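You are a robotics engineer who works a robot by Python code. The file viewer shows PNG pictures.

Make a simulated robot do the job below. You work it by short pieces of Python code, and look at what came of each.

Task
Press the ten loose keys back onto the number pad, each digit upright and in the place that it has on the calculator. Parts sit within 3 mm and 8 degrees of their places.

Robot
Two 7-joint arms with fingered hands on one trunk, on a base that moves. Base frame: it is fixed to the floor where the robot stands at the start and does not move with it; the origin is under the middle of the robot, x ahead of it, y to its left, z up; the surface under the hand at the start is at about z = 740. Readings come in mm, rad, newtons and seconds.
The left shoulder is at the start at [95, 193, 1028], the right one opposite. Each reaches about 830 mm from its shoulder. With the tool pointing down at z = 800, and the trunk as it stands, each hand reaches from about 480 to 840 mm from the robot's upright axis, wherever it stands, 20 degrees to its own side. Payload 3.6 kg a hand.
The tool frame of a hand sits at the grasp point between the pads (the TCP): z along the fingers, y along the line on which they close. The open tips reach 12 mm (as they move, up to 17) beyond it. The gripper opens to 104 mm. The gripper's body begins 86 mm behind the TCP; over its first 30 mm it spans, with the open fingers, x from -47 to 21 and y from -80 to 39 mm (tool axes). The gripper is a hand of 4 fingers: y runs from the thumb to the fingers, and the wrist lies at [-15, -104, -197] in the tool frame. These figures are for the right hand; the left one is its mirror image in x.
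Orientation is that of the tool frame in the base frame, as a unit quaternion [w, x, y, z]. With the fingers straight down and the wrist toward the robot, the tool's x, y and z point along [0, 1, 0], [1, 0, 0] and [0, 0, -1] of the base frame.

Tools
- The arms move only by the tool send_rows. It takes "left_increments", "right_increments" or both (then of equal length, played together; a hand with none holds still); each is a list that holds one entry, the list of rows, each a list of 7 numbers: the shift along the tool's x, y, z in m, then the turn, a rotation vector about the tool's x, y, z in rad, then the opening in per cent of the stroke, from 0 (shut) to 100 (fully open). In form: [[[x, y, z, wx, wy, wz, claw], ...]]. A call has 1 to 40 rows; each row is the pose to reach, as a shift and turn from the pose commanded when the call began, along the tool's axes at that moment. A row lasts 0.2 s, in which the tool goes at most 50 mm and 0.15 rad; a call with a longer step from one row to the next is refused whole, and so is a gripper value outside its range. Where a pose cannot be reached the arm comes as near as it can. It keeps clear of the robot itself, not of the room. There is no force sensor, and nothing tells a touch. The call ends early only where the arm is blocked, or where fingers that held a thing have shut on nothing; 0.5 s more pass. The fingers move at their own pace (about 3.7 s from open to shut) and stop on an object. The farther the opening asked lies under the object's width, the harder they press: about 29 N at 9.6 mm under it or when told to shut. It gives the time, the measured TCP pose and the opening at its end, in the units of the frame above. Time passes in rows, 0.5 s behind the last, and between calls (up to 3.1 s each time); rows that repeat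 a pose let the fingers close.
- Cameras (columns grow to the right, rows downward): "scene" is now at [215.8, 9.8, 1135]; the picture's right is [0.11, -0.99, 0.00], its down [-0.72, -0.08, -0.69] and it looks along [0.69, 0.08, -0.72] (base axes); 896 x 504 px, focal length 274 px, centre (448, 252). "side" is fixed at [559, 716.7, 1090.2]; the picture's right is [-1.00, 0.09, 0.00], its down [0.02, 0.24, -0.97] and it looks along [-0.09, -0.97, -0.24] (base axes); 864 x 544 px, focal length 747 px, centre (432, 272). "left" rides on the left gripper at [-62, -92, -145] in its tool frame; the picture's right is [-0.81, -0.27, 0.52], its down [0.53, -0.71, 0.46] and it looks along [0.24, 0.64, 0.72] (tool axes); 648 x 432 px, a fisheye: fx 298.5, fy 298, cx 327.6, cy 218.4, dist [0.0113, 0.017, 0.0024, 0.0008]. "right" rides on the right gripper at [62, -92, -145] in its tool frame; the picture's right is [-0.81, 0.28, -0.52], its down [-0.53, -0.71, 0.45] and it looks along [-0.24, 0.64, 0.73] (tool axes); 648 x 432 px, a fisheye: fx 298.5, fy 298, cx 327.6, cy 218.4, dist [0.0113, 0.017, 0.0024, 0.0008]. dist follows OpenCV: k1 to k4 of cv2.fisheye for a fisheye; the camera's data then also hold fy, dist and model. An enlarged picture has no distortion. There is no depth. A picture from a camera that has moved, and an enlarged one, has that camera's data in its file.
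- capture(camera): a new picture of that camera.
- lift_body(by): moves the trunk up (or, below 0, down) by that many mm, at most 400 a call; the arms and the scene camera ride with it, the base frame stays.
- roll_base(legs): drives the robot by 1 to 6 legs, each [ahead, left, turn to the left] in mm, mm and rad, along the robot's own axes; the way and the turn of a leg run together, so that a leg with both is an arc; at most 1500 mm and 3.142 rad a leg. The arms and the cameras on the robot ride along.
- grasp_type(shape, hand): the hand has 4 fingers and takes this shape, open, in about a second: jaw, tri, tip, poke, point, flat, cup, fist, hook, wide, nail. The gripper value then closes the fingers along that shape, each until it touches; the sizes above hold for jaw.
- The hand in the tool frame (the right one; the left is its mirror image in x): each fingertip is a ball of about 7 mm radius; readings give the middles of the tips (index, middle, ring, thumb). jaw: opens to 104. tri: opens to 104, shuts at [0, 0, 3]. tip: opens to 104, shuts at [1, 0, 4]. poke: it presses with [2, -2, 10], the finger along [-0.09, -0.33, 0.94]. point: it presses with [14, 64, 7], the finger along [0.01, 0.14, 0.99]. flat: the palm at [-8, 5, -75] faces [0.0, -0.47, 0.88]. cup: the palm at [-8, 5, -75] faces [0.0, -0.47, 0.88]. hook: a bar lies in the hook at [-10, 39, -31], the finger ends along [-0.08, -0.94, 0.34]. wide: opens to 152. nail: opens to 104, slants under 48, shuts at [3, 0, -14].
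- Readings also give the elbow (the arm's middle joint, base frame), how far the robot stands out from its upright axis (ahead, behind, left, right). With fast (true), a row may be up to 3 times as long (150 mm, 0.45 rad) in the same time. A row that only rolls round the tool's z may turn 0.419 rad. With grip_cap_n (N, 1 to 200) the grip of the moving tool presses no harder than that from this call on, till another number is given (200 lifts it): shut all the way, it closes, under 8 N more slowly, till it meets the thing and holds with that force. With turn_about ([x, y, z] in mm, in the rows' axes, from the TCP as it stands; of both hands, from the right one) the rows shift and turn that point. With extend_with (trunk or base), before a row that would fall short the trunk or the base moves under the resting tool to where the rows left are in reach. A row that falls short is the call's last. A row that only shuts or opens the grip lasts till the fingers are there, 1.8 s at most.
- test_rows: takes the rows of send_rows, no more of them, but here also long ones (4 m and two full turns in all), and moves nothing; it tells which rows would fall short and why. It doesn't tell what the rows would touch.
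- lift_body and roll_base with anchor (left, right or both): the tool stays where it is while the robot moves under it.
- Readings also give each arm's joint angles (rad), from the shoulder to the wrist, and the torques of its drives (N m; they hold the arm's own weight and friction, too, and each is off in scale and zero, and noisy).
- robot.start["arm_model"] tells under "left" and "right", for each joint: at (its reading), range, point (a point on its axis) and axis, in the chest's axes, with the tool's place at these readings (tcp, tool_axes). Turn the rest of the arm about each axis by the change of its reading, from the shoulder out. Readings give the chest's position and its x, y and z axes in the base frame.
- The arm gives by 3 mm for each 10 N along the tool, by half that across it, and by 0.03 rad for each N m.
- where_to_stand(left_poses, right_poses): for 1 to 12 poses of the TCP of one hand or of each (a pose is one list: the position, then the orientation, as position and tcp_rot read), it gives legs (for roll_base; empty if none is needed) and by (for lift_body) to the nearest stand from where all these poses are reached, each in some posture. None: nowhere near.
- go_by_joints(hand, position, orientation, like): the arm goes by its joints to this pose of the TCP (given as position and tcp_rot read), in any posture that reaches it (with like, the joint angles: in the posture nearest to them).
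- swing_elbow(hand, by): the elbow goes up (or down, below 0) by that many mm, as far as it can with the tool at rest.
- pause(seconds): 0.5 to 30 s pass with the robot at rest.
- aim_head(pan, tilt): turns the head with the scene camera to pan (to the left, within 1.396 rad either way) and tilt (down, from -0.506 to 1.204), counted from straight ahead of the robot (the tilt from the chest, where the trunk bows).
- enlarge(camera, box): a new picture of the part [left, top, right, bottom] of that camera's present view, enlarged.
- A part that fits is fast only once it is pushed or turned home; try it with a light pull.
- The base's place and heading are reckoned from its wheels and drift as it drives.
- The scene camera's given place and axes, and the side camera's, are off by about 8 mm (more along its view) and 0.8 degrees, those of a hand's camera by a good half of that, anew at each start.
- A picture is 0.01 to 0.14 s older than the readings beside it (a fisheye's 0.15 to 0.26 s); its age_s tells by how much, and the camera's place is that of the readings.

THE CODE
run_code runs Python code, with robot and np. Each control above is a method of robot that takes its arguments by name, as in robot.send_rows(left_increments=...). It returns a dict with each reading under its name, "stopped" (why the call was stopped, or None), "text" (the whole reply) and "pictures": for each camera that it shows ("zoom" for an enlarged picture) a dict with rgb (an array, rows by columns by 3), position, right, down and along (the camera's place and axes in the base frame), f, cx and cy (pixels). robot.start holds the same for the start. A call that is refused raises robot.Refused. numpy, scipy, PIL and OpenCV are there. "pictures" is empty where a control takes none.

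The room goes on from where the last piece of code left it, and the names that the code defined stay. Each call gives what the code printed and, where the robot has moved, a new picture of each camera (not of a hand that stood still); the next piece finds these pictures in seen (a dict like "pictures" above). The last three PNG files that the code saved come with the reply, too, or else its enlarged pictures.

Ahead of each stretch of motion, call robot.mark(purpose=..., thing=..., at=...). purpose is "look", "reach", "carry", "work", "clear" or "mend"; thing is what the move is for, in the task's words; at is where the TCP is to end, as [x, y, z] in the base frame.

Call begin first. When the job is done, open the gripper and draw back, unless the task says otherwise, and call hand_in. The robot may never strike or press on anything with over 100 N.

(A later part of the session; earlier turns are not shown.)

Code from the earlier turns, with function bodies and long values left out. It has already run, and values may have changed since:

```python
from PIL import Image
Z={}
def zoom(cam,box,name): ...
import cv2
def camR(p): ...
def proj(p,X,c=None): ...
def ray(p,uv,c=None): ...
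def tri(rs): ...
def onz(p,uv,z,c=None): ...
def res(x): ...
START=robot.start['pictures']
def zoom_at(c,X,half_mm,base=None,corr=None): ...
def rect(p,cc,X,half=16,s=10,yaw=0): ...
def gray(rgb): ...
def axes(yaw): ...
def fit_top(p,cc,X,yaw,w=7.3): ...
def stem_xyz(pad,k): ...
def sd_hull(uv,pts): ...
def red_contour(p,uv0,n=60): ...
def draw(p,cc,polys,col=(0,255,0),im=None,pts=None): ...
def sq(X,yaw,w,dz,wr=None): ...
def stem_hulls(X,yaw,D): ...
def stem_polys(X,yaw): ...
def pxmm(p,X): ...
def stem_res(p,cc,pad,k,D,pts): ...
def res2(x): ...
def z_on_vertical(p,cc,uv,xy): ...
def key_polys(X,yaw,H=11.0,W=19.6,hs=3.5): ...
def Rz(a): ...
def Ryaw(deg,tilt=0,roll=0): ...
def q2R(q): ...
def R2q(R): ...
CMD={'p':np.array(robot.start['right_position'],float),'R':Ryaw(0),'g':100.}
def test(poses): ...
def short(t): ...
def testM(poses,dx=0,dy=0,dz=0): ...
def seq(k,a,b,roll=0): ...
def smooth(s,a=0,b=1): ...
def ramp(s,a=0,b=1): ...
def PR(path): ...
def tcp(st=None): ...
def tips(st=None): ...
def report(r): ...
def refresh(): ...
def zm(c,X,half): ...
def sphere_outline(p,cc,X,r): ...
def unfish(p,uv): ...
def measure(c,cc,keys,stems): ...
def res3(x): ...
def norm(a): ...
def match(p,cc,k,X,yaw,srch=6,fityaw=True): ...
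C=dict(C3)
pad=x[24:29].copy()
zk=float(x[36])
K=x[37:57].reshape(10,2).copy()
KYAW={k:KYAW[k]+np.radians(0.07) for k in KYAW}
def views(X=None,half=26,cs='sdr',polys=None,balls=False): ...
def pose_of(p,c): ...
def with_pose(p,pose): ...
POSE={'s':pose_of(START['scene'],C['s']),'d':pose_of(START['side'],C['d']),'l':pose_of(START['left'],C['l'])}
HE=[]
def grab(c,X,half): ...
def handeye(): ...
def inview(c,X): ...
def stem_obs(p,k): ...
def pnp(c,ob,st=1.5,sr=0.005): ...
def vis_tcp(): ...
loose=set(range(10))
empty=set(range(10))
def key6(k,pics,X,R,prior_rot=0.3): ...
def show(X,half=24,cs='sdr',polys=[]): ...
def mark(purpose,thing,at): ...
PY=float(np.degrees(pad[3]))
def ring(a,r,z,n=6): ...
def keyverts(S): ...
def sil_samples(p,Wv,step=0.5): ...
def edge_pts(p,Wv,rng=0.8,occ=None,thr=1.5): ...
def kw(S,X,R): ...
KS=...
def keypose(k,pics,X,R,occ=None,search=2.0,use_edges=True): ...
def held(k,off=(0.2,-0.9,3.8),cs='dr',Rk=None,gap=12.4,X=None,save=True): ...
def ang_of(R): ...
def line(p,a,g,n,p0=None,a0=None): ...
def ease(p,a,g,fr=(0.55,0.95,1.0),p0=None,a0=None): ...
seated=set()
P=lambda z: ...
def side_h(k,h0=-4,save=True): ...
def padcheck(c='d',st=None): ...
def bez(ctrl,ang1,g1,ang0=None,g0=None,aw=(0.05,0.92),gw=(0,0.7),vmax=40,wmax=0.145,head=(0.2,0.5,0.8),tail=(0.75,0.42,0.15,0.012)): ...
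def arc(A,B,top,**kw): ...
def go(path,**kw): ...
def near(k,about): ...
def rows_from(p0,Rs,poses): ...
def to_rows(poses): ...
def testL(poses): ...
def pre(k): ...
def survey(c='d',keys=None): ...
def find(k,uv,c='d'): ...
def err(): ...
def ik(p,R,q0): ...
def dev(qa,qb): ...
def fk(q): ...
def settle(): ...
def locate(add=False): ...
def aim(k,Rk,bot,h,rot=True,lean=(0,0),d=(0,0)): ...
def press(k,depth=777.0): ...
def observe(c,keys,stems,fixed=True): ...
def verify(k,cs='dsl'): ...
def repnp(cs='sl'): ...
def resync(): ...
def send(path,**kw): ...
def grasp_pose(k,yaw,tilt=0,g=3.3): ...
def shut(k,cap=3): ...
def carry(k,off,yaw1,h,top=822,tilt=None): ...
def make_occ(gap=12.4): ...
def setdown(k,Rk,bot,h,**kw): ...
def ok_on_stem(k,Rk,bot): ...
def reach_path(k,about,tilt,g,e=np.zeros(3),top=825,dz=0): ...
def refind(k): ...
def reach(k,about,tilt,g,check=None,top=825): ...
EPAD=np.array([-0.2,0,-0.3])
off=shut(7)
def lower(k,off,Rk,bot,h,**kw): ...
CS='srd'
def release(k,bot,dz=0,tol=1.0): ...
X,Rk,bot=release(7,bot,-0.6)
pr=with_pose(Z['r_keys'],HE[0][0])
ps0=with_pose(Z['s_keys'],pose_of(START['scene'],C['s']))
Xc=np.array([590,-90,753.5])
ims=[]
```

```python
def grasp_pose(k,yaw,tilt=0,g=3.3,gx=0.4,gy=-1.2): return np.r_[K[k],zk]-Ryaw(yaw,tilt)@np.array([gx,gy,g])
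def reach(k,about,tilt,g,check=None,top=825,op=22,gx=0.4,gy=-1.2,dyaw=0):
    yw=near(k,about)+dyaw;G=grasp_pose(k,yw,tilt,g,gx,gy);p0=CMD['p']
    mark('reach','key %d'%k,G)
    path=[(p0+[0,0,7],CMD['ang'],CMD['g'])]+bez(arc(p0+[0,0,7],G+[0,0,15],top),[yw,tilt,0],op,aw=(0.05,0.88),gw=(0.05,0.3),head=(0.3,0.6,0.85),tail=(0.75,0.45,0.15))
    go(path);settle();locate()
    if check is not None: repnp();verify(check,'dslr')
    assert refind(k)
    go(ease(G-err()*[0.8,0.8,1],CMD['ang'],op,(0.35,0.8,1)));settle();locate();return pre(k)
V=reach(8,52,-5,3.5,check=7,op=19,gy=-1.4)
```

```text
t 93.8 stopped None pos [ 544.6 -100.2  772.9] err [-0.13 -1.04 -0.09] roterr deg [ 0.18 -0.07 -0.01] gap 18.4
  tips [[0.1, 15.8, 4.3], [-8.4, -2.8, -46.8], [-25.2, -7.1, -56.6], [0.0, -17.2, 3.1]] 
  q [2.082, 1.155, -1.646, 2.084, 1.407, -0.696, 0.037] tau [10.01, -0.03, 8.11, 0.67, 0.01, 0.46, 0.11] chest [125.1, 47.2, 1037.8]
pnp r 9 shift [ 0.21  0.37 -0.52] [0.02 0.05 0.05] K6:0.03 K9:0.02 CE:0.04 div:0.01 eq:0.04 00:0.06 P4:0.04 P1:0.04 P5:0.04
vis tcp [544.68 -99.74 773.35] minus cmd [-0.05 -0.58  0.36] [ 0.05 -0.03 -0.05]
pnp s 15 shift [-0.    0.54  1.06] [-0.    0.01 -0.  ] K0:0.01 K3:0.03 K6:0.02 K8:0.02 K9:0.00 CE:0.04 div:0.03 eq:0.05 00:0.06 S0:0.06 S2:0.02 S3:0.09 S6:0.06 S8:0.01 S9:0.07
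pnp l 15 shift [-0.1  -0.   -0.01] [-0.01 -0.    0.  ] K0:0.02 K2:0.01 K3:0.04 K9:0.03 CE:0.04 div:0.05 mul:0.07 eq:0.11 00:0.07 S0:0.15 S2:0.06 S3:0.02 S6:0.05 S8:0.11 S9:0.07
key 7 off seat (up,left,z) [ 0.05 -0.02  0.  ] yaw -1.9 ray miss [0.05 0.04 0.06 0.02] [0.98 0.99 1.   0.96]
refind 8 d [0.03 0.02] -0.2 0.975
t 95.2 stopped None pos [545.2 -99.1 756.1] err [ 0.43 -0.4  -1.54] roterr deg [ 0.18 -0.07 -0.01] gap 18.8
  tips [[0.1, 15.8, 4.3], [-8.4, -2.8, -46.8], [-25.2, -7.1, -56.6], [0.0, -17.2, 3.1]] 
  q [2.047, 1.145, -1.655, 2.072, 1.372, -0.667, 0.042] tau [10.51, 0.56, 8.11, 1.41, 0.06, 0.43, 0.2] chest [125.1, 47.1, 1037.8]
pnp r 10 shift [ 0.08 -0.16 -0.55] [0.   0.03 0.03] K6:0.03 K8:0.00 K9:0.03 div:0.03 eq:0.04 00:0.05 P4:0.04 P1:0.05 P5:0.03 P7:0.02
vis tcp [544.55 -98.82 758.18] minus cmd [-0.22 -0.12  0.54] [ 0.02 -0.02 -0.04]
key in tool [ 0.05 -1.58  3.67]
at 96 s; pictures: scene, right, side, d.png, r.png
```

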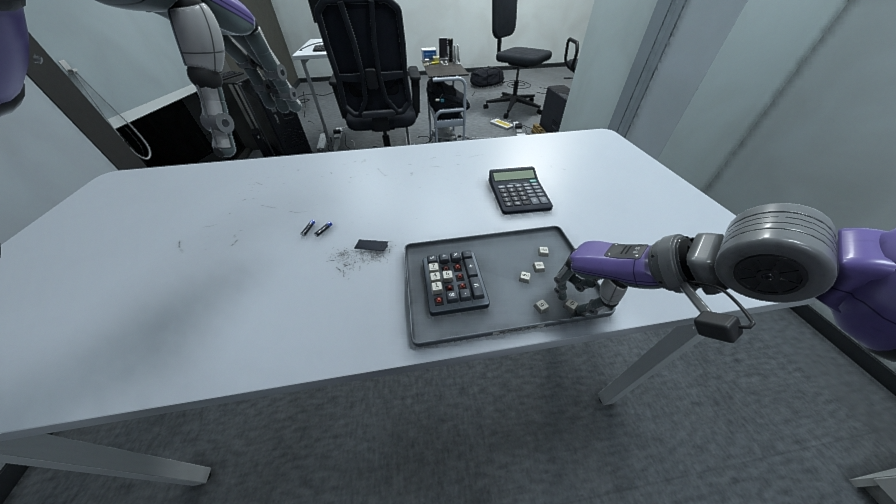

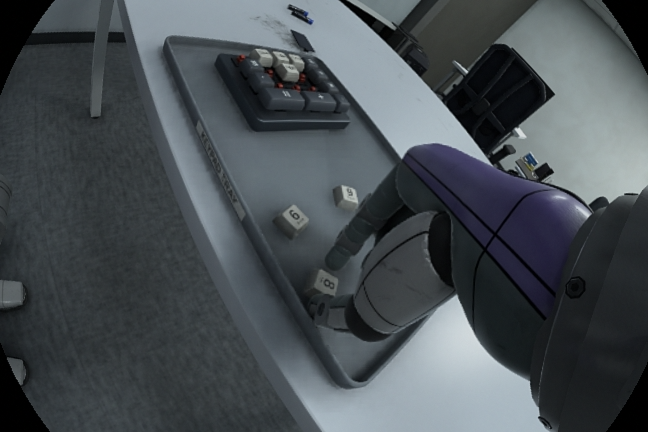

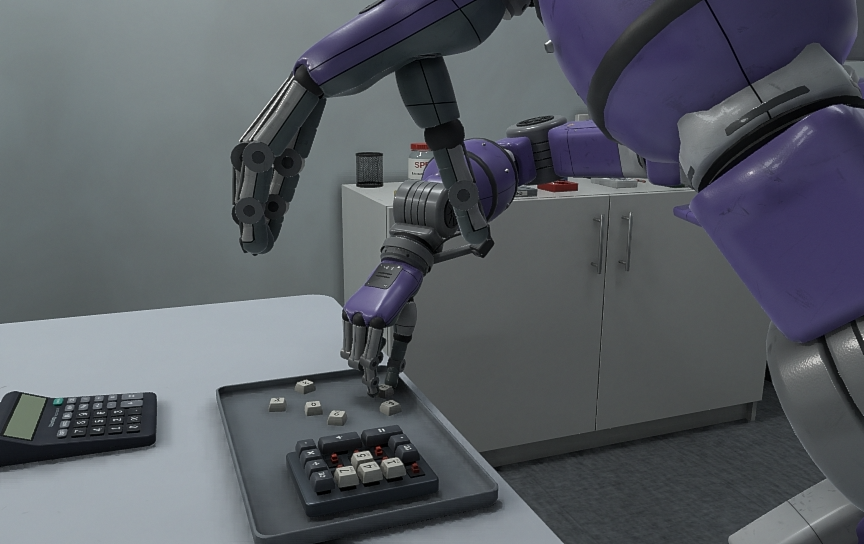

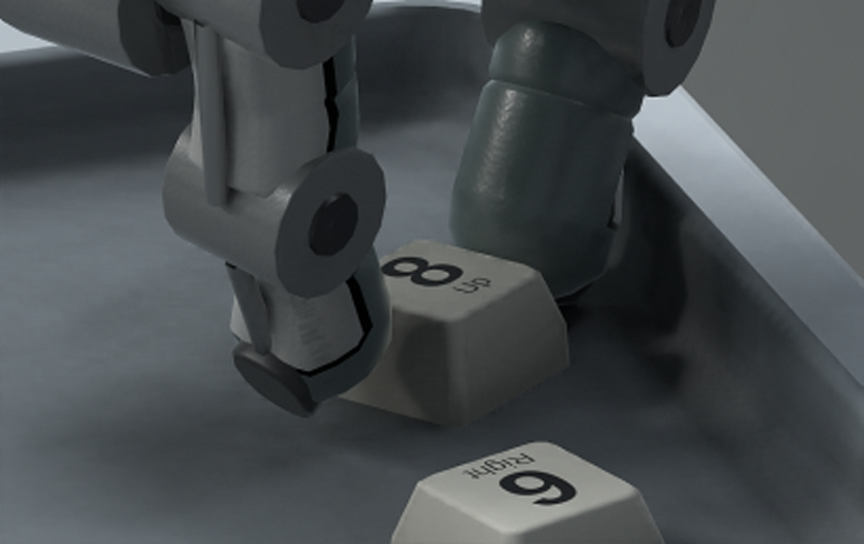

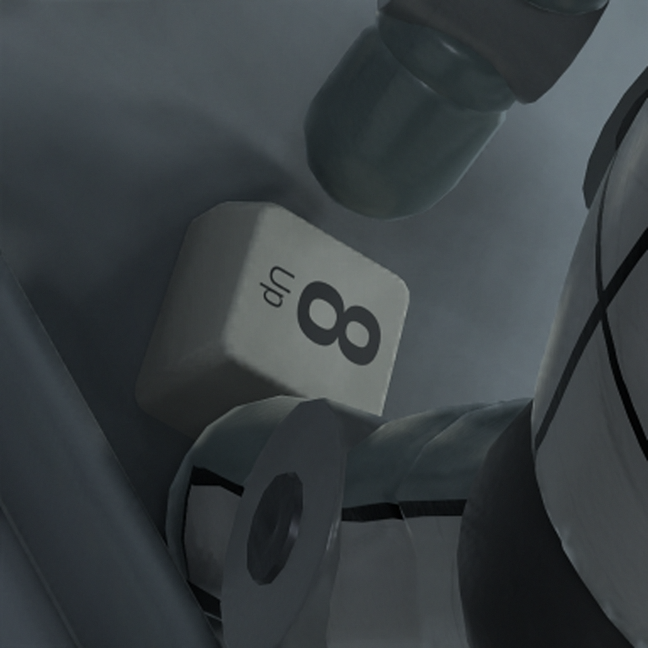

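```python
def carry(k,off,yaw1,h,top=822,lean=0):
    a0=CMD['ang'];a1=[yaw1-1,a0[1]-lean,0];Rk=Ryaw(yaw1,a1[1])@CMD['R'].T@Rz(KYAW[k])
    B=stem_xyz(pad,k)+[0,0,h]+KS[5]*Rk[:,2]-Ryaw(*a1)@off-EPAD
    mark('carry','key %d'%k,B-[0,0,3])
    p0=CMD['p'];path=[(p0+[0,0,z],a0,0) for z in (2,6)]
    path+=bez(arc(p0+[0,0,6],B,top),a1,0,aw=(0.05,0.85),head=(0.22,0.45,0.75),tail=(0.7,0.4,0.15))
    r=go(path);settle();locate()
    if 's' in CS: repnp('s')
    return held(k,off,Rk=Rk,cs=CS)
def tipclear():
    p,R=vis_tcp();return [round(float((p+R@v)[2]-(pad[2]+6.0)),2) for v in (np.array([0,14.5,12.4]),np.array([0,-18.5,12.0]))]
EPAD=np.array([-0.4,-0.6,-0.2]);CS='srd'
off=shut(8,2);X,Rk,bot=carry(8,off,PY+90,4.0,lean=4);print('index, thumb above key tops',tipclear())
```

```text
t 96.8 stopped None pos [545.2 -99.  756.2] err [ 0.43 -0.3  -1.44] roterr deg [ 0.18 -0.07 -0.01] gap 10.7
  tips [[0.7, 12.1, 4.4], [-7.9, -3.2, -50.3], [-24.8, -6.6, -57.4], [0.5, -14.7, 2.8]] 
  q [2.047, 1.145, -1.655, 2.072, 1.37, -0.667, 0.042] tau [10.23, 1.27, 8.17, 1.35, 0.08, 0.46, 0.12] chest [125.1, 47.2, 1037.8]
t 99.7 stopped None pos [587.7 109.  786.4] err [0.99 0.03 0.31] roterr deg [ 0.18 -0.26 -0.01] gap 10.7
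  tips [[1.2, 10.4, 3.2], [-7.6, -3.4, -51.6], [-24.4, -7.1, -59.3], [1.0, -14.7, 2.6]] 
  q [2.014, 0.36, -1.45, 1.288, 2.07, -1.115, -1.087] tau [16.28, -0.18, 7.99, 1.31, 0.49, 0.22, 0.15] chest [125.1, 47.1, 1038.2]
pnp r 8 shift [-1.01 -1.44 -0.9 ] [-0.32  0.23 -0.03] eq:0.04 00:0.07 P1:0.03 S0:0.08 S2:0.03 S3:0.04 S6:0.05 S9:0.01
vis tcp [586.13 108.2  786.88] minus cmd [-0.58 -0.77  0.78] [-0.08 -0.26 -0.29]
pnp s 11 shift [ 0.08 -0.1  -0.47] [ 0.02 -0.01  0.01] K0:0.00 K2:0.00 K3:0.01 K6:0.01 K9:0.01 eq:0.02 00:0.07 S0:0.05 S2:0.01 S3:0.07 S6:0.08
key 8 in tool [ 0.38 -1.68  3.98] rot vs pad (about up,left,z) [ 4.09 -0.17 -0.6 ] bottom-stem (up,left,z) [-0.51 -0.29  5.04] top z 782.68 [0.97 0.97] [(83.0, 0.07), (60.0, 0.15), (80.0, 0.07)]
index, thumb above key tops [3.11, -1.58]
at 100 s; pictures: scene, right, side, s.png, r.png, d.png
```

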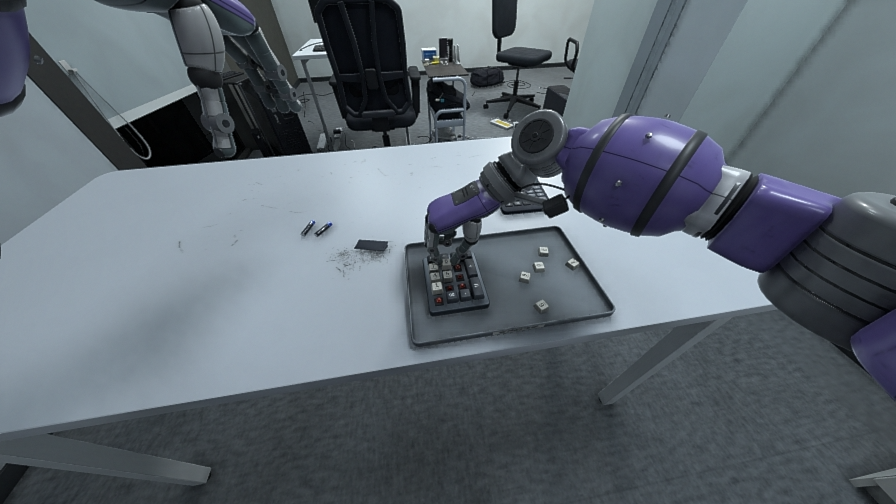

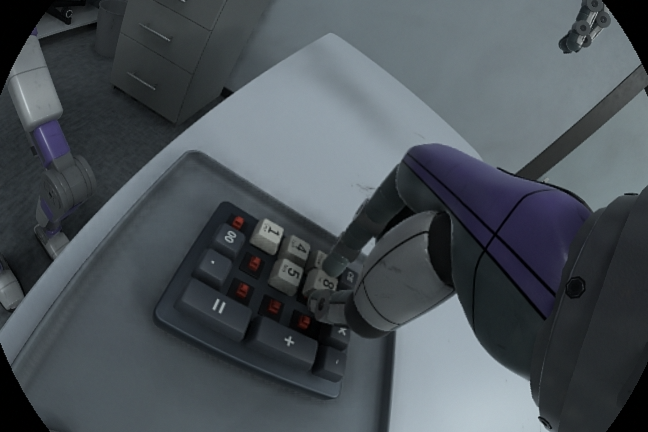

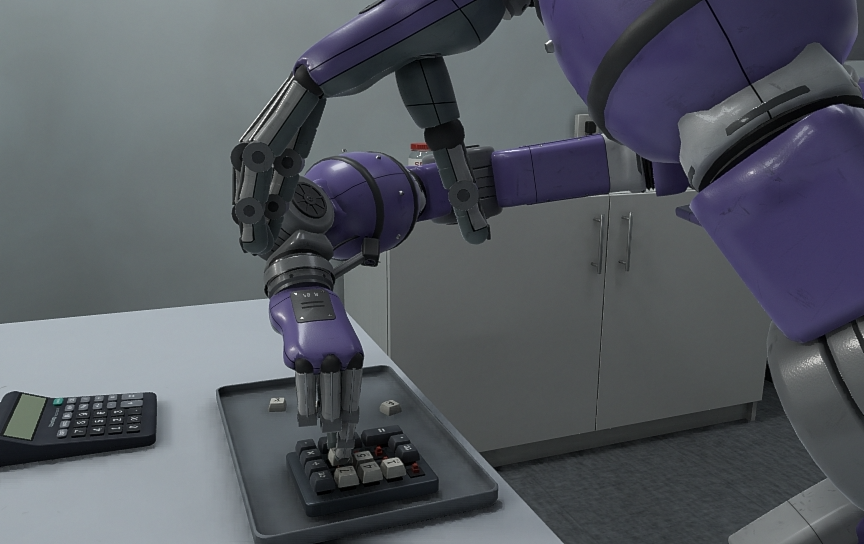

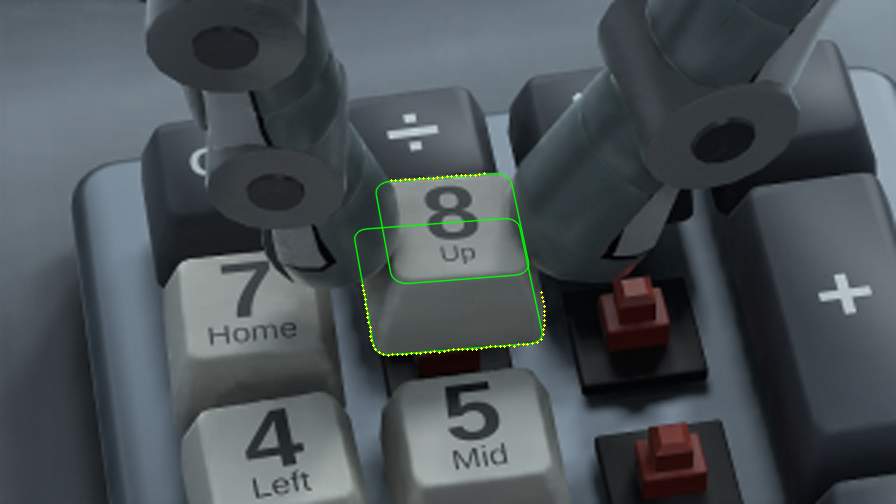

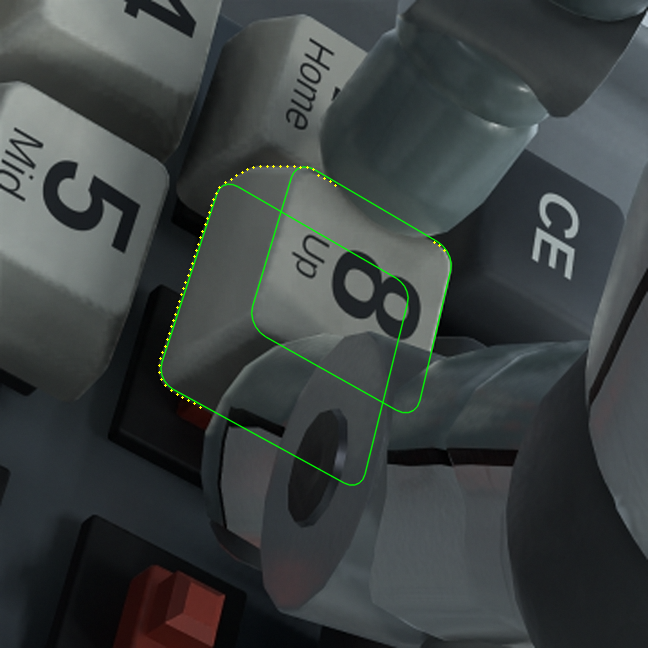

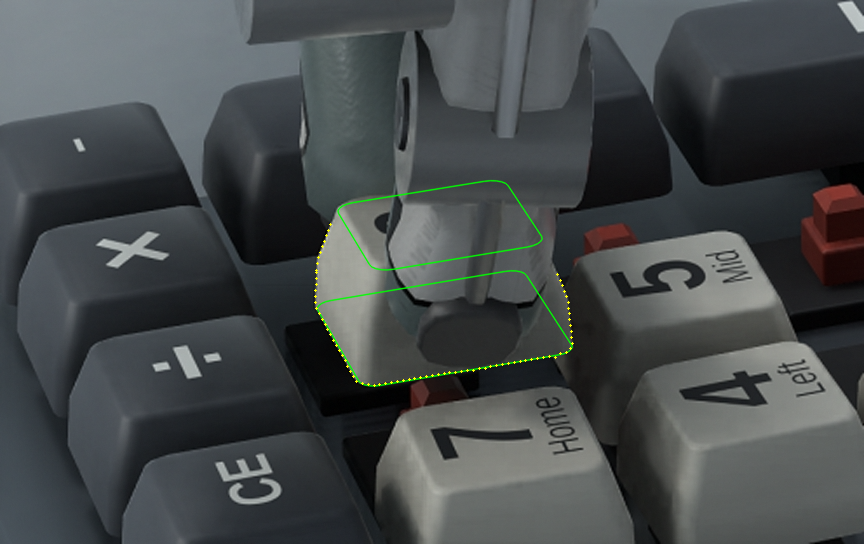

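```python
def lower(k,off,Rk,bot,h,gain=0.8,**kw):
    p,a=aim(k,Rk,bot,h,**kw);p=CMD['p']+(p-CMD['p'])*[gain,gain,1];print('correction',p-CMD['p'],a-CMD['ang']);dR=Ryaw(*a)@CMD['R'].T
    r=go(ease(p,a,0,(0.6,1)));settle();locate()
    o=held(k,off,Rk=dR@Rk,cs=CS);print('index, thumb above key tops',tipclear());return o
X,Rk,bot=lower(8,off,Rk,bot,2.3,rot=False)
X,Rk,bot=release(8,bot,tol=0.8)
if ok_on_stem(8,Rk,bot): r=press(8);show(stem_xyz(pad,8)+[0,0,4],22,'s')
```

```text
correction [ 0.32  0.34 -2.74] [0. 0. 0.]
t 100.8 stopped None pos [587.4 110.1 783.2] err [ 0.37  0.79 -0.15] roterr deg [ 0.18 -0.25 -0.12] gap 10.7
  tips [[1.2, 10.4, 3.2], [-7.6, -3.4, -51.6], [-24.4, -7.1, -59.3], [1.0, -14.7, 2.6]] 
  q [2.007, 0.356, -1.45, 1.279, 2.066, -1.114, -1.093] tau [16.2, -1.15, 8.27, 1.46, 0.56, 0.1, 0.16] chest [125.0, 47.2, 1038.2]
pnp r 9 shift [-0.85 -1.04  0.08] [-0.3   0.23 -0.05] eq:0.04 00:0.10 P1:0.02 P5:0.02 S0:0.09 S2:0.02 S3:0.07 S6:0.05 S9:0.02
vis tcp [586.86 109.23 783.44] minus cmd [-0.17 -0.08  0.09] [-0.06 -0.27 -0.26]
key 8 in tool [ 0.34 -1.67  4.04] rot vs pad (about up,left,z) [ 3.71  0.18 -0.59] bottom-stem (up,left,z) [0.47 0.45 1.55] top z 779.20 [0.97 0.97] [(82.0, 0.07), (60.0, 0.11), (48.0, 0.09)]
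index, thumb above key tops [-0.32, -5.01]
t 103.1 stopped None pos [587.  109.6 783.6] err [0.21 0.71 0.25] roterr deg [ 0.06 -0.27 -0.12] gap 18.2
  tips [[0.0, 16.2, 3.7], [-8.0, -3.3, -48.5], [-25.6, -6.9, -56.4], [0.0, -17.8, 2.8]] 
  q [2.007, 0.36, -1.45, 1.285, 2.066, -1.112, -1.091] tau [16.59, -0.93, 8.05, 1.32, 0.57, 0.09, 0.12] chest [125.0, 47.2, 1038.2]
pnp r 8 shift [-0.93 -1.32 -0.17] [-0.33  0.21 -0.05] eq:0.04 00:0.08 P1:0.02 P5:0.03 S0:0.09 S2:0.03 S3:0.07 S6:0.03
vis tcp [586.38 108.63 783.63] minus cmd [-0.4  -0.26  0.27] [-0.1  -0.28 -0.27]
key 8 in tool [-0.01 -1.63  8.29] rot vs pad (about up,left,z) [-0.54 -0.18 -0.81] bottom-stem (up,left,z) [ 0.28 -0.06 -2.48] top z 775.19 [0.99 0.99 0.97] [(104.0, 0.07), (84.0, 0.13), (49.0, 0.06)]
t 105.8 stopped None pos [586.6 111.1 780.7] err [-0.12  0.95  3.7 ] roterr deg [ 0.05 -0.34  0.12] gap 0.0
  tips [[2.5, 3.5, 3.6], [-8.5, -3.1, -56.5], [-24.7, -4.8, -63.3], [0.7, -8.1, 3.3]] 
  q [2.084, 0.291, -1.532, 1.269, 1.986, -1.148, -1.007] tau [13.51, -0.7, 4.97, 0.37, -0.41, 0.07, 0.03] chest [124.7, 47.8, 1040.2]
pressed: bottom edge -5.26
at 106 s; pictures: scene, right, side, r.png, d.png, s.png
```

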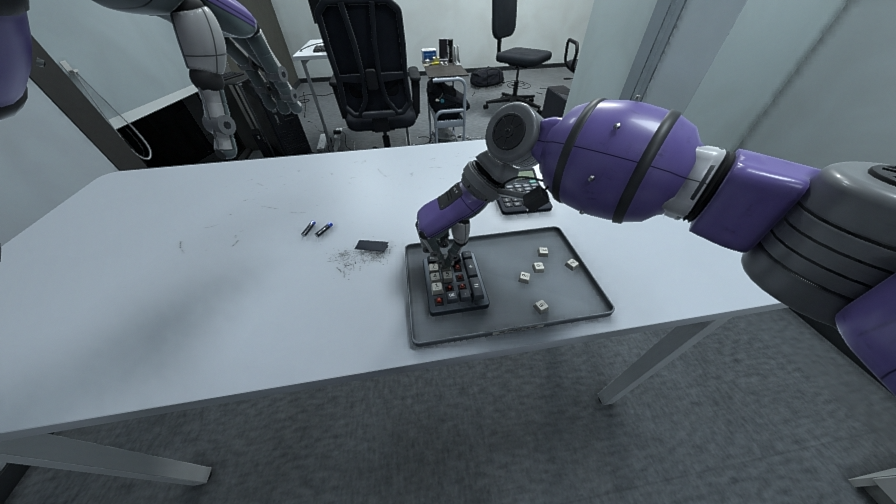

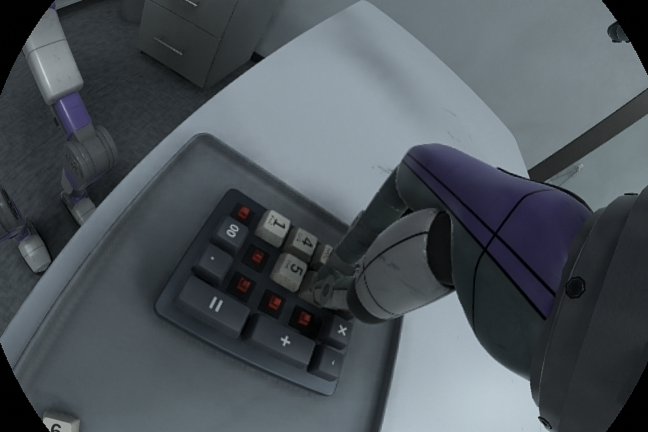

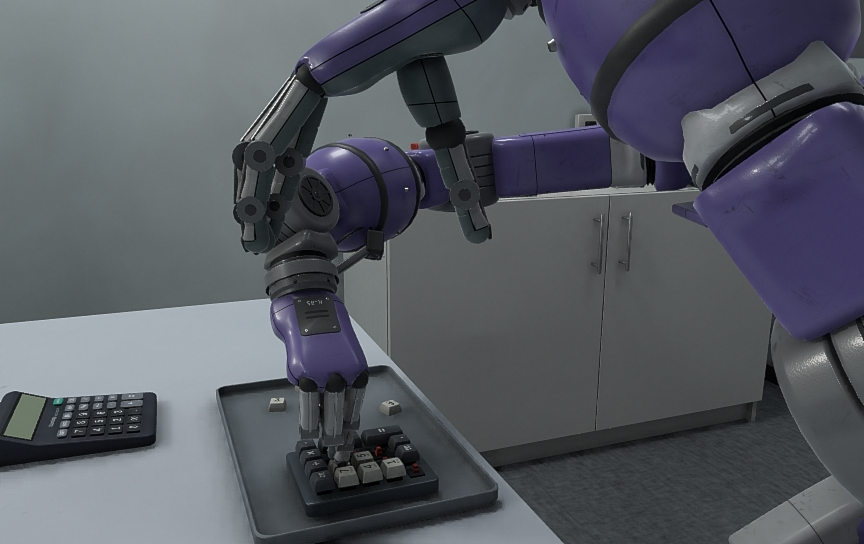

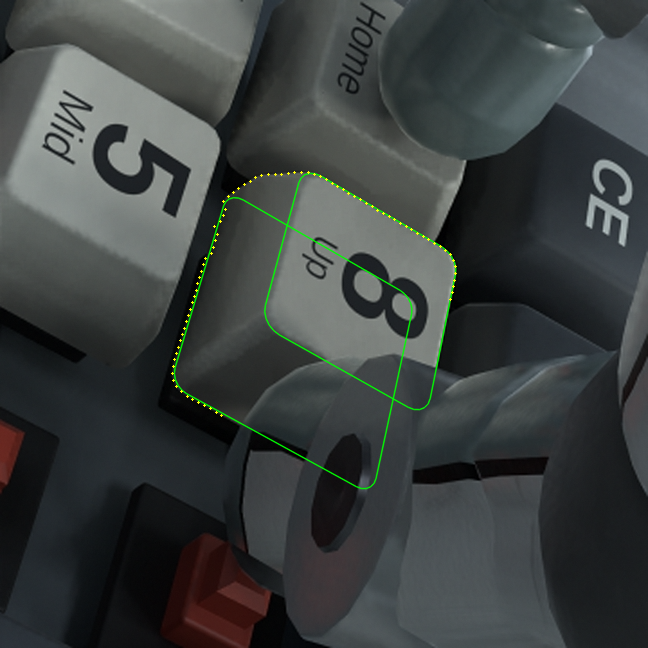

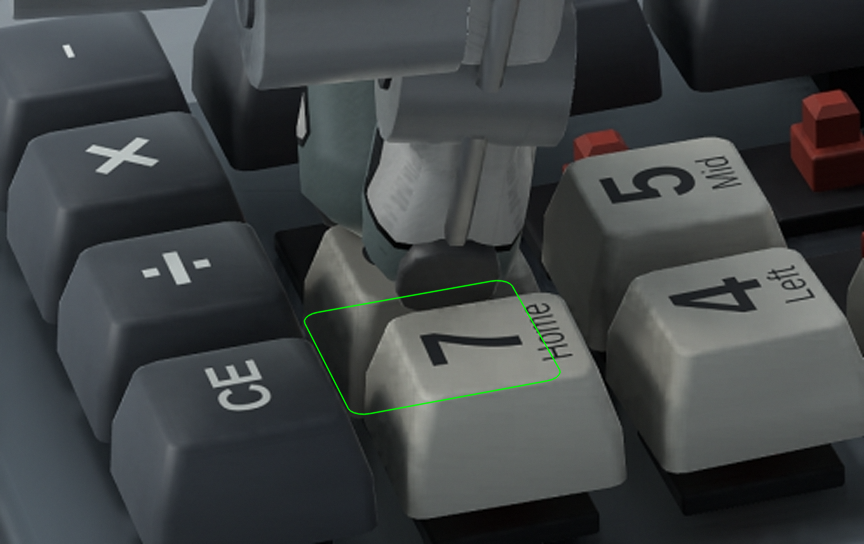

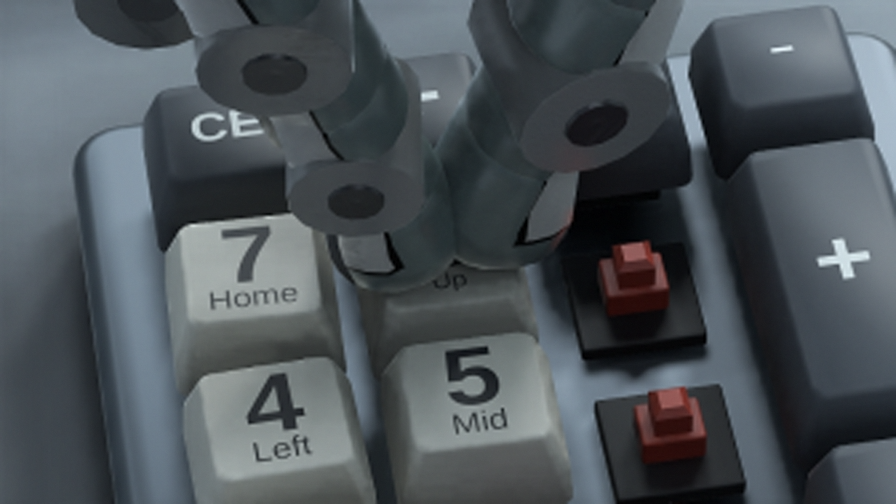

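```python
seated.add(8)
def fetch(k,about,tilt,g,check=None,top=825,op=21,gx=0.4,gy=-1.3,dyaw=0,cap=2):
    yw=near(k,about)+dyaw;G=grasp_pose(k,yw,tilt,g,gx,gy);p0=CMD['p']
    mark('reach','key %d'%k,G)
    path=[(p0+[0,0,7],CMD['ang'],CMD['g'])]+bez(arc(p0+[0,0,7],G+[0,0,15],top),[yw,tilt,0],op,aw=(0.05,0.88),gw=(0.05,0.3),head=(0.3,0.6,0.85),tail=(0.75,0.45,0.15))
    go(path);settle();locate()
    if check is not None: repnp();verify(check,'dslr')
    assert refind(k)
    E=G-err()*[0.8,0.8,1]
    r=go(ease(E,CMD['ang'],op,(0.4,0.85,1,1))+[(E,CMD['ang'],0)],grip_cap_n=cap);loose.discard(k);locate()
    X,Rk,bot=held(k,X=np.r_[K[k],zk],Rk=Rz(KYAW[k]),cs='srd')
    KYAW[k]=np.arctan2(Rk[1,0],Rk[0,0]);K[k]=X[:2]
    p,R=vis_tcp();return R.T@(X-p)+[0,0,0.35]
off=fetch(9,77,-5,3.5,check=8);print(off,np.degrees(KYAW[9]))
```

```text
t 108.0 stopped None pos [595.1 -30.6 772.3] err [-0.11 -0.65 -0.69] roterr deg [0.08 0.09 0.14] gap 21.5
  tips [[-0.6, 17.7, 3.8], [-8.1, -3.7, -47.3], [-24.4, -7.0, -56.4], [-0.4, -19.3, 3.0]] 
  q [2.058, 0.808, -1.573, 1.662, 1.89, -0.846, -0.672] tau [14.18, -0.61, 8.57, 0.57, 0.28, 0.41, 0.19] chest [123.6, 47.3, 1039.4]
pnp r 12 shift [-0.08  0.72  0.04] [ 0.03 -0.07  0.07] K3:0.03 K6:0.04 CE:0.02 div:0.02 mul:0.02 eq:0.04 00:0.09 P4:0.04 P1:0.03 P5:0.04 P7:0.02 S2:0.05
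vis tcp [595.19 -30.4  772.45] minus cmd [-0.02 -0.45 -0.53] [0.03 0.09 0.01]
pnp s 12 shift [-0.14 -0.46 -0.55] [-0.02  0.02 -0.01] K2:0.02 K6:0.02 K9:0.01 CE:0.03 div:0.02 eq:0.05 00:0.05 S0:0.06 S2:0.01 S3:0.10 S6:0.06 S9:0.08
pnp l 10 shift [-0.5  -0.64  0.29] [-0.06  0.08  0.06] CE:0.01 div:0.02 mul:0.08 eq:0.08 00:0.08 S0:0.12 S2:0.03 S3:0.04 S6:0.04 S9:0.07
key 8 off seat (up,left,z) [0.06 0.18 0.02] yaw -0.3 ray miss [0.04 0.03 0.04 0.03] [0.99 1.   1.   0.98]
refind 9 r [-0.    0.04] 0.6 0.753
Traceback (most recent call last):
  File "code65", line 15, in <module>
    off=fetch(9,77,-5,3.5,check=8);print(off,np.degrees(KYAW[9]))
  File "code65", line 9, in fetch
    assert refind(k)
           ~~~~~~^^^
AssertionError
at 109 s; pictures: scene, right, side, 1539_zoom.png, 1540_zoom.png, 1541_zoom.png
```

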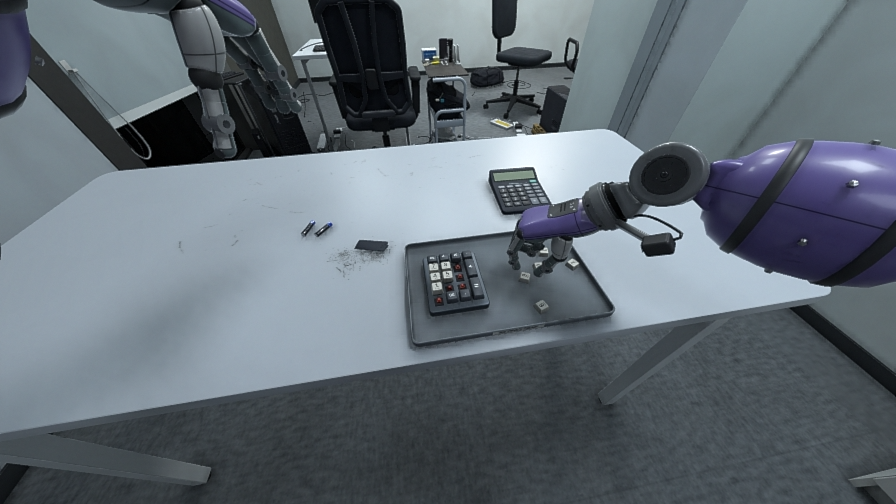

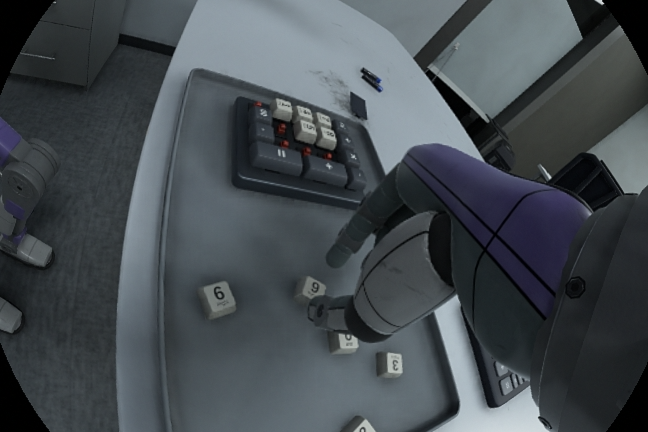

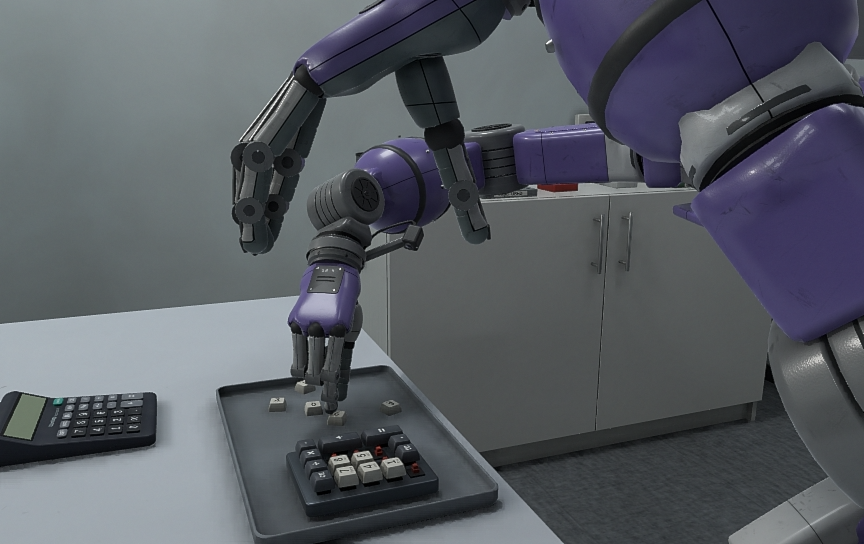

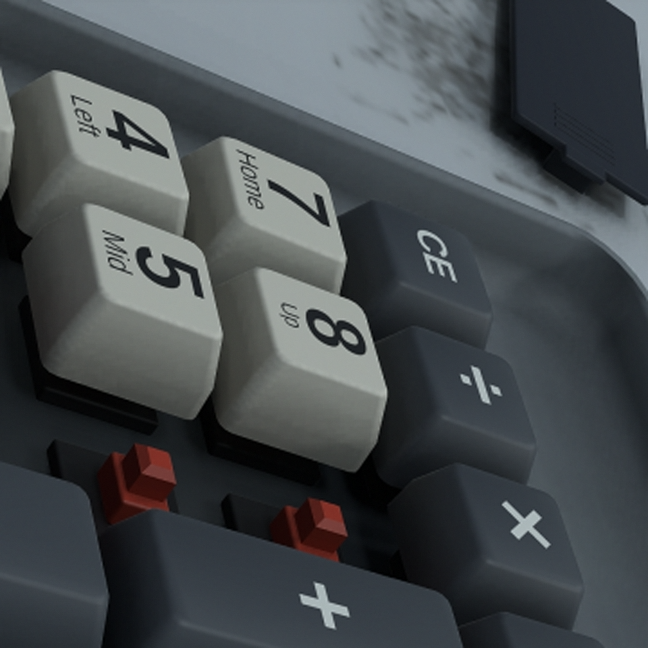

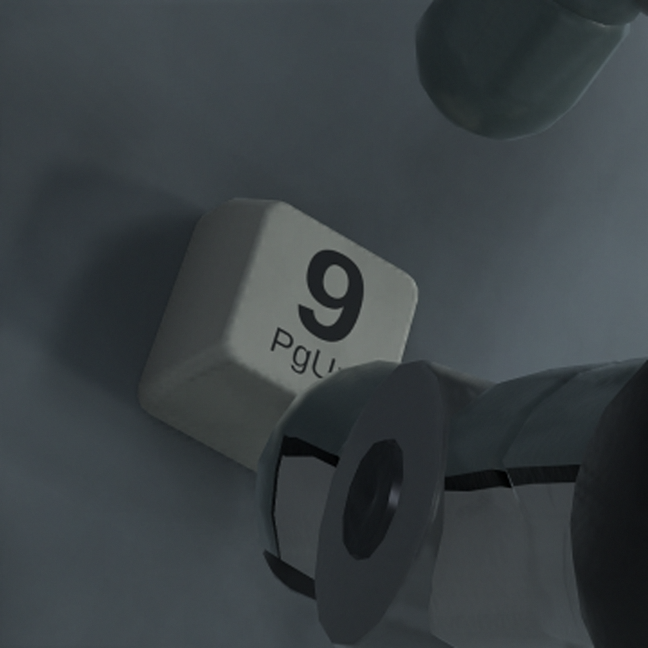

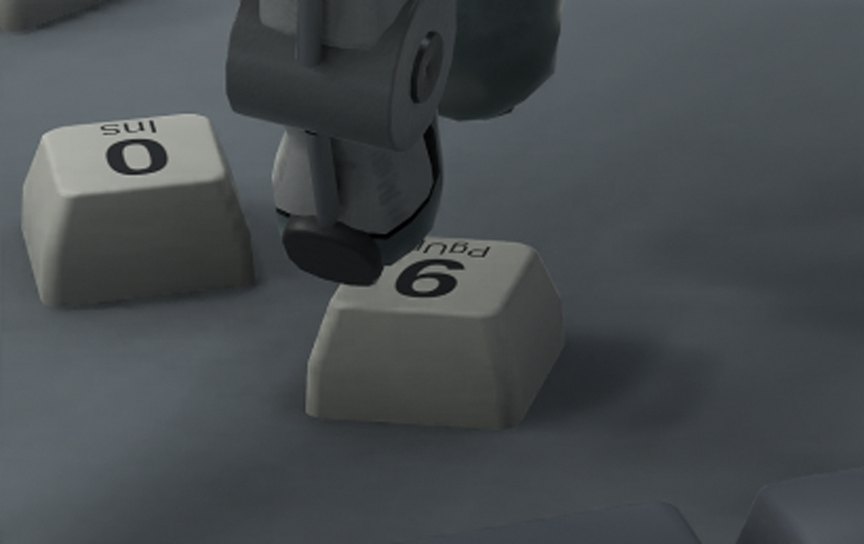

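```python
def refind(k):
    X=np.r_[K[k],zk];out=[]
    for c in 'rdsl':
        Y,y,s=match(grab(c,X,22),None,k,X,KYAW[k]);out.append((s,Y,y,c))
        if s>0.93: break
    s,Y,y,c=max(out,key=lambda o:o[0]);print('refind',k,c,(Y-X)[:2],round(np.degrees(y-KYAW[k]),1),round(s,3));return s>0.7 and np.linalg.norm(Y-X)<1
def hover(k,about,tilt,g,check=None,top=825,op=21,gx=0.4,gy=-1.3,dyaw=0):
    yw=near(k,about)+dyaw;G=grasp_pose(k,yw,tilt,g,gx,gy);p0=CMD['p']
    mark('reach','key %d'%k,G)
    path=[(p0+[0,0,7],CMD['ang'],CMD['g'])]+bez(arc(p0+[0,0,7],G+[0,0,15],top),[yw,tilt,0],op,aw=(0.05,0.88),gw=(0.05,0.3),head=(0.3,0.6,0.85),tail=(0.75,0.45,0.15))
    go(path);settle();locate()
    if check is not None: repnp();verify(check,'dslr')
    assert refind(k);return G
def pinch(k,G,cap=2):
    E=G-err()*[0.8,0.8,1]
    r=go(ease(E,CMD['ang'],CMD['g'],(0.4,0.85,1))+[(E,CMD['ang'],0)],grip_cap_n=cap);loose.discard(k);locate()
    assert r['right_finger_gap']>7
    X,Rk,bot=held(k,X=np.r_[K[k],zk],Rk=Rz(KYAW[k]),cs='srd')
    KYAW[k]=np.arctan2(Rk[1,0],Rk[0,0]);K[k]=X[:2]
    p,R=vis_tcp();off=R.T@(X-p);assert off[2]<3.95 and abs(X[2]-zk)<0.4,off
    return off+[0,0,0.35]
def carry(k,off,h,top=822,lean=0,about=None,aw=(0.05,0.85)):
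    a0=CMD['ang'];yaw1=a0[0]+PY-np.degrees(KYAW[k]);about=PY if about is None else about;yaw1+=360*np.round((about-yaw1)/360);assert abs(yaw1-about)<10
    a1=[yaw1,a0[1]-lean,a0[2]];Rk=Ryaw(*a1)@CMD['R'].T@Rz(KYAW[k])
    B=stem_xyz(pad,k)+[0,0,h]+KS[5]*Rk[:,2]-Ryaw(*a1)@off-EPAD
    mark('carry','key %d'%k,B-[0,0,3])
    p0=CMD['p'];path=[(p0+[0,0,z],a0,0) for z in (2,6)]
    path+=bez(arc(p0+[0,0,6],B,top),a1,0,aw=aw,head=(0.22,0.45,0.75),tail=(0.7,0.4,0.15))
    r=go(path);settle();locate()
    if 's' in CS: repnp('s')
    o=held(k,off,Rk=Rk,cs=CS);print('index, thumb above key tops',tipclear());return o
off=pinch(9,grasp_pose(9,near(9,77),-5,3.5,0.4,-1.3))
EPAD=np.array([0.35,0.9,-0.3]);CS='dr'
X,Rk,bot=carry(9,off,4.8,lean=4)
```

```text
t 110.5 stopped None pos [595.6 -29.3 757.6] err [ 0.37  0.29 -0.92] roterr deg [0.08 0.09 0.14] gap 12.0
  tips [[1.8, 13.6, 3.4], [-8.6, -4.1, -50.0], [-25.1, -6.6, -58.4], [0.3, -13.0, 2.9]] 
  q [2.03, 0.799, -1.574, 1.649, 1.878, -0.827, -0.684] tau [13.59, -0.28, 8.43, 0.86, 0.28, 0.26, 0.08] chest [123.5, 47.4, 1039.4]
pnp r 12 shift [ 0.42 -0.1  -0.15] [ 0.07 -0.07  0.07] K3:0.04 K6:0.04 div:0.03 mul:0.03 eq:0.05 00:0.11 P4:0.03 P1:0.02 P5:0.04 P7:0.03 P8:0.04 S2:0.08
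vis tcp [595.21 -29.42 758.83] minus cmd [-0.02  0.17  0.32] [0.06 0.1  0.02]
key 9 in tool [ 0.47 -0.08  4.38] rot vs pad (about up,left,z) [ 0.84  0.13 62.26] bottom-stem (up,left,z) [ -30.46 -112.98  -23.2 ] top z 754.47 [0.98 0.96] [(86.0, 0.04), (57.0, 0.07), (77.0, 0.07)]
Traceback (most recent call last):
  File "code66", line 33, in <module>
    off=pinch(9,grasp_pose(9,near(9,77),-5,3.5,0.4,-1.3))
  File "code66", line 21, in pinch
    p,R=vis_tcp();off=R.T@(X-p);assert off[2]<3.95 and abs(X[2]-zk)<0.4,off
                                       ^^^^^^^^^^^^^^^^^^^^^^^^^^^^^^^^
AssertionError: [ 0.47 -0.08  4.38]
at 110 s; pictures: scene, right, side, s.png, r.png, d.png
```

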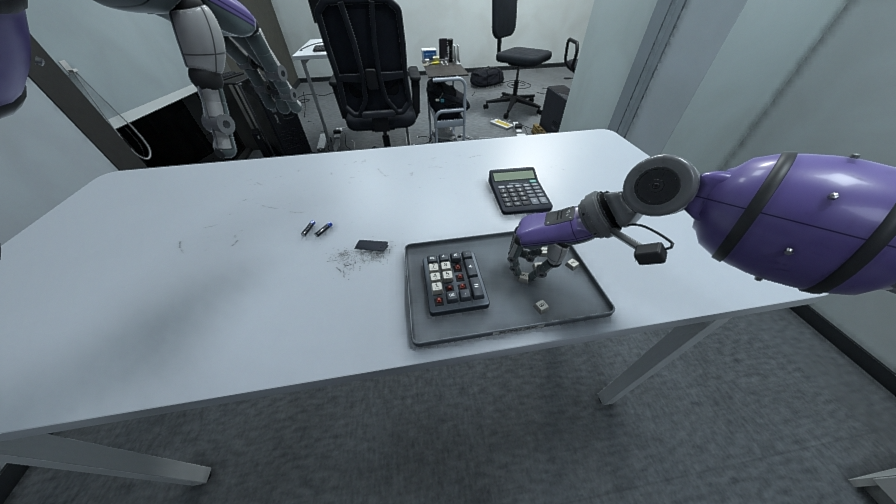

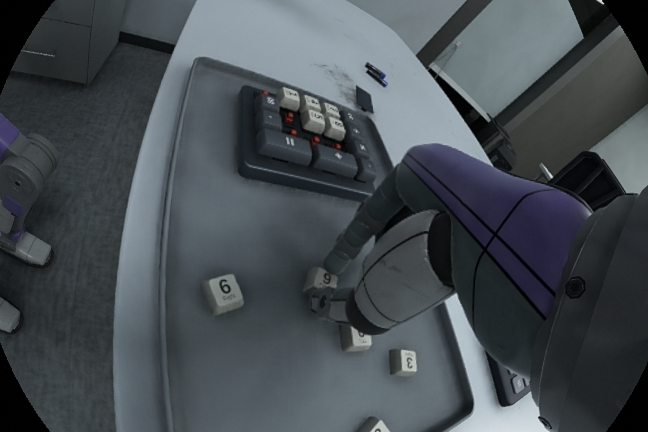

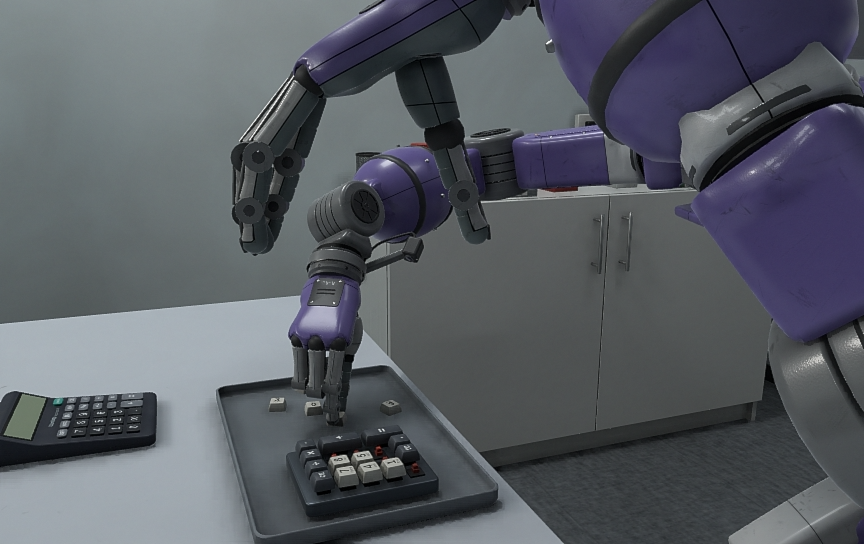

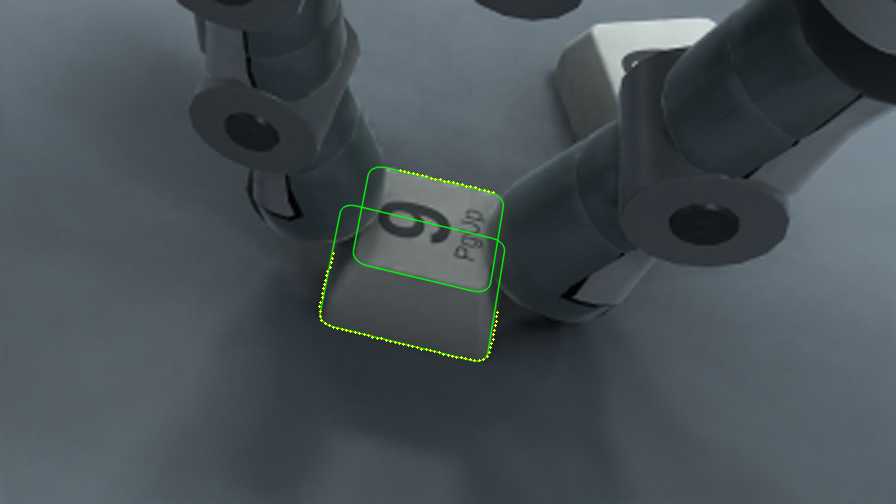

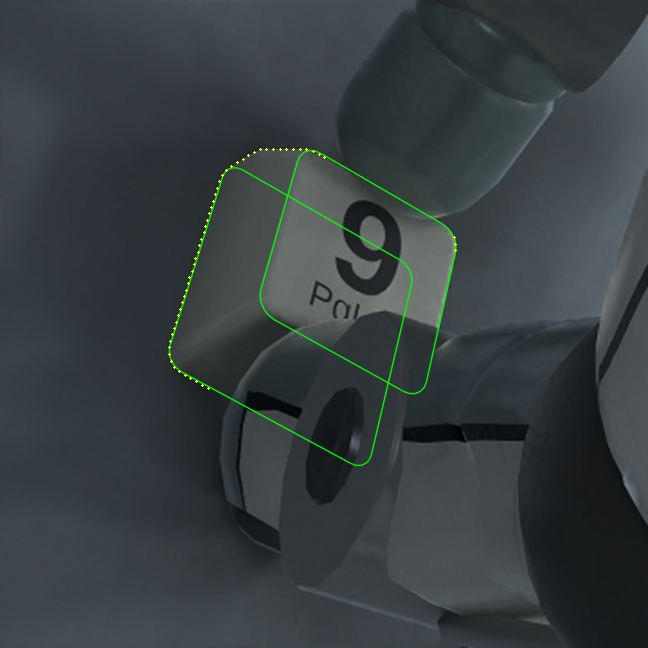

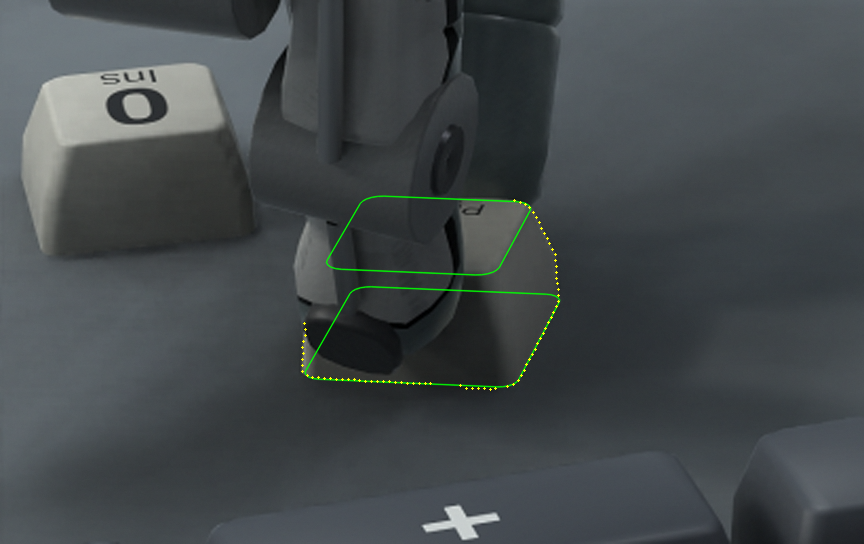

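```python
r=send([(CMD['p']+[0,0,-1.8],CMD['ang'],0)]);settle();locate()
X,Rk,bot=held(9,X=np.r_[K[9],zk],Rk=Rz(KYAW[9]),cs='sr')
```

```text
t 111.0 stopped None pos [596.7 -28.9 758. ] err [1.47 0.69 1.28] roterr deg [0.08 0.09 0.14] gap 12.2
  tips [[1.8, 13.6, 3.4], [-8.6, -4.1, -50.0], [-25.4, -7.3, -59.0], [0.3, -13.0, 2.9]] 
  q [2.026, 0.799, -1.574, 1.648, 1.876, -0.827, -0.686] tau [12.64, -0.19, 7.72, 1.02, 0.14, 0.17, 0.09] chest [123.4, 47.4, 1039.4]
pnp r 12 shift [ 0.77 -0.64 -0.74] [ 0.06 -0.02  0.06] K3:0.04 K6:0.03 div:0.03 mul:0.02 eq:0.05 00:0.10 P4:0.02 P1:0.03 P5:0.05 P7:0.03 P8:0.05 S2:0.11
vis tcp [595.22 -29.36 757.98] minus cmd [-0.01  0.23  1.26] [0.07 0.05 0.01]
key 9 in tool [ 0.36 -0.    3.62] rot vs pad (about up,left,z) [ 1.44  0.33 62.69] bottom-stem (up,left,z) [ -30.4  -112.9   -23.29] top z 754.37 [0.98 0.97] [(84.0, 0.08), (57.0, 0.07)]
at 111 s; pictures: scene, side, s.png, r.png
```

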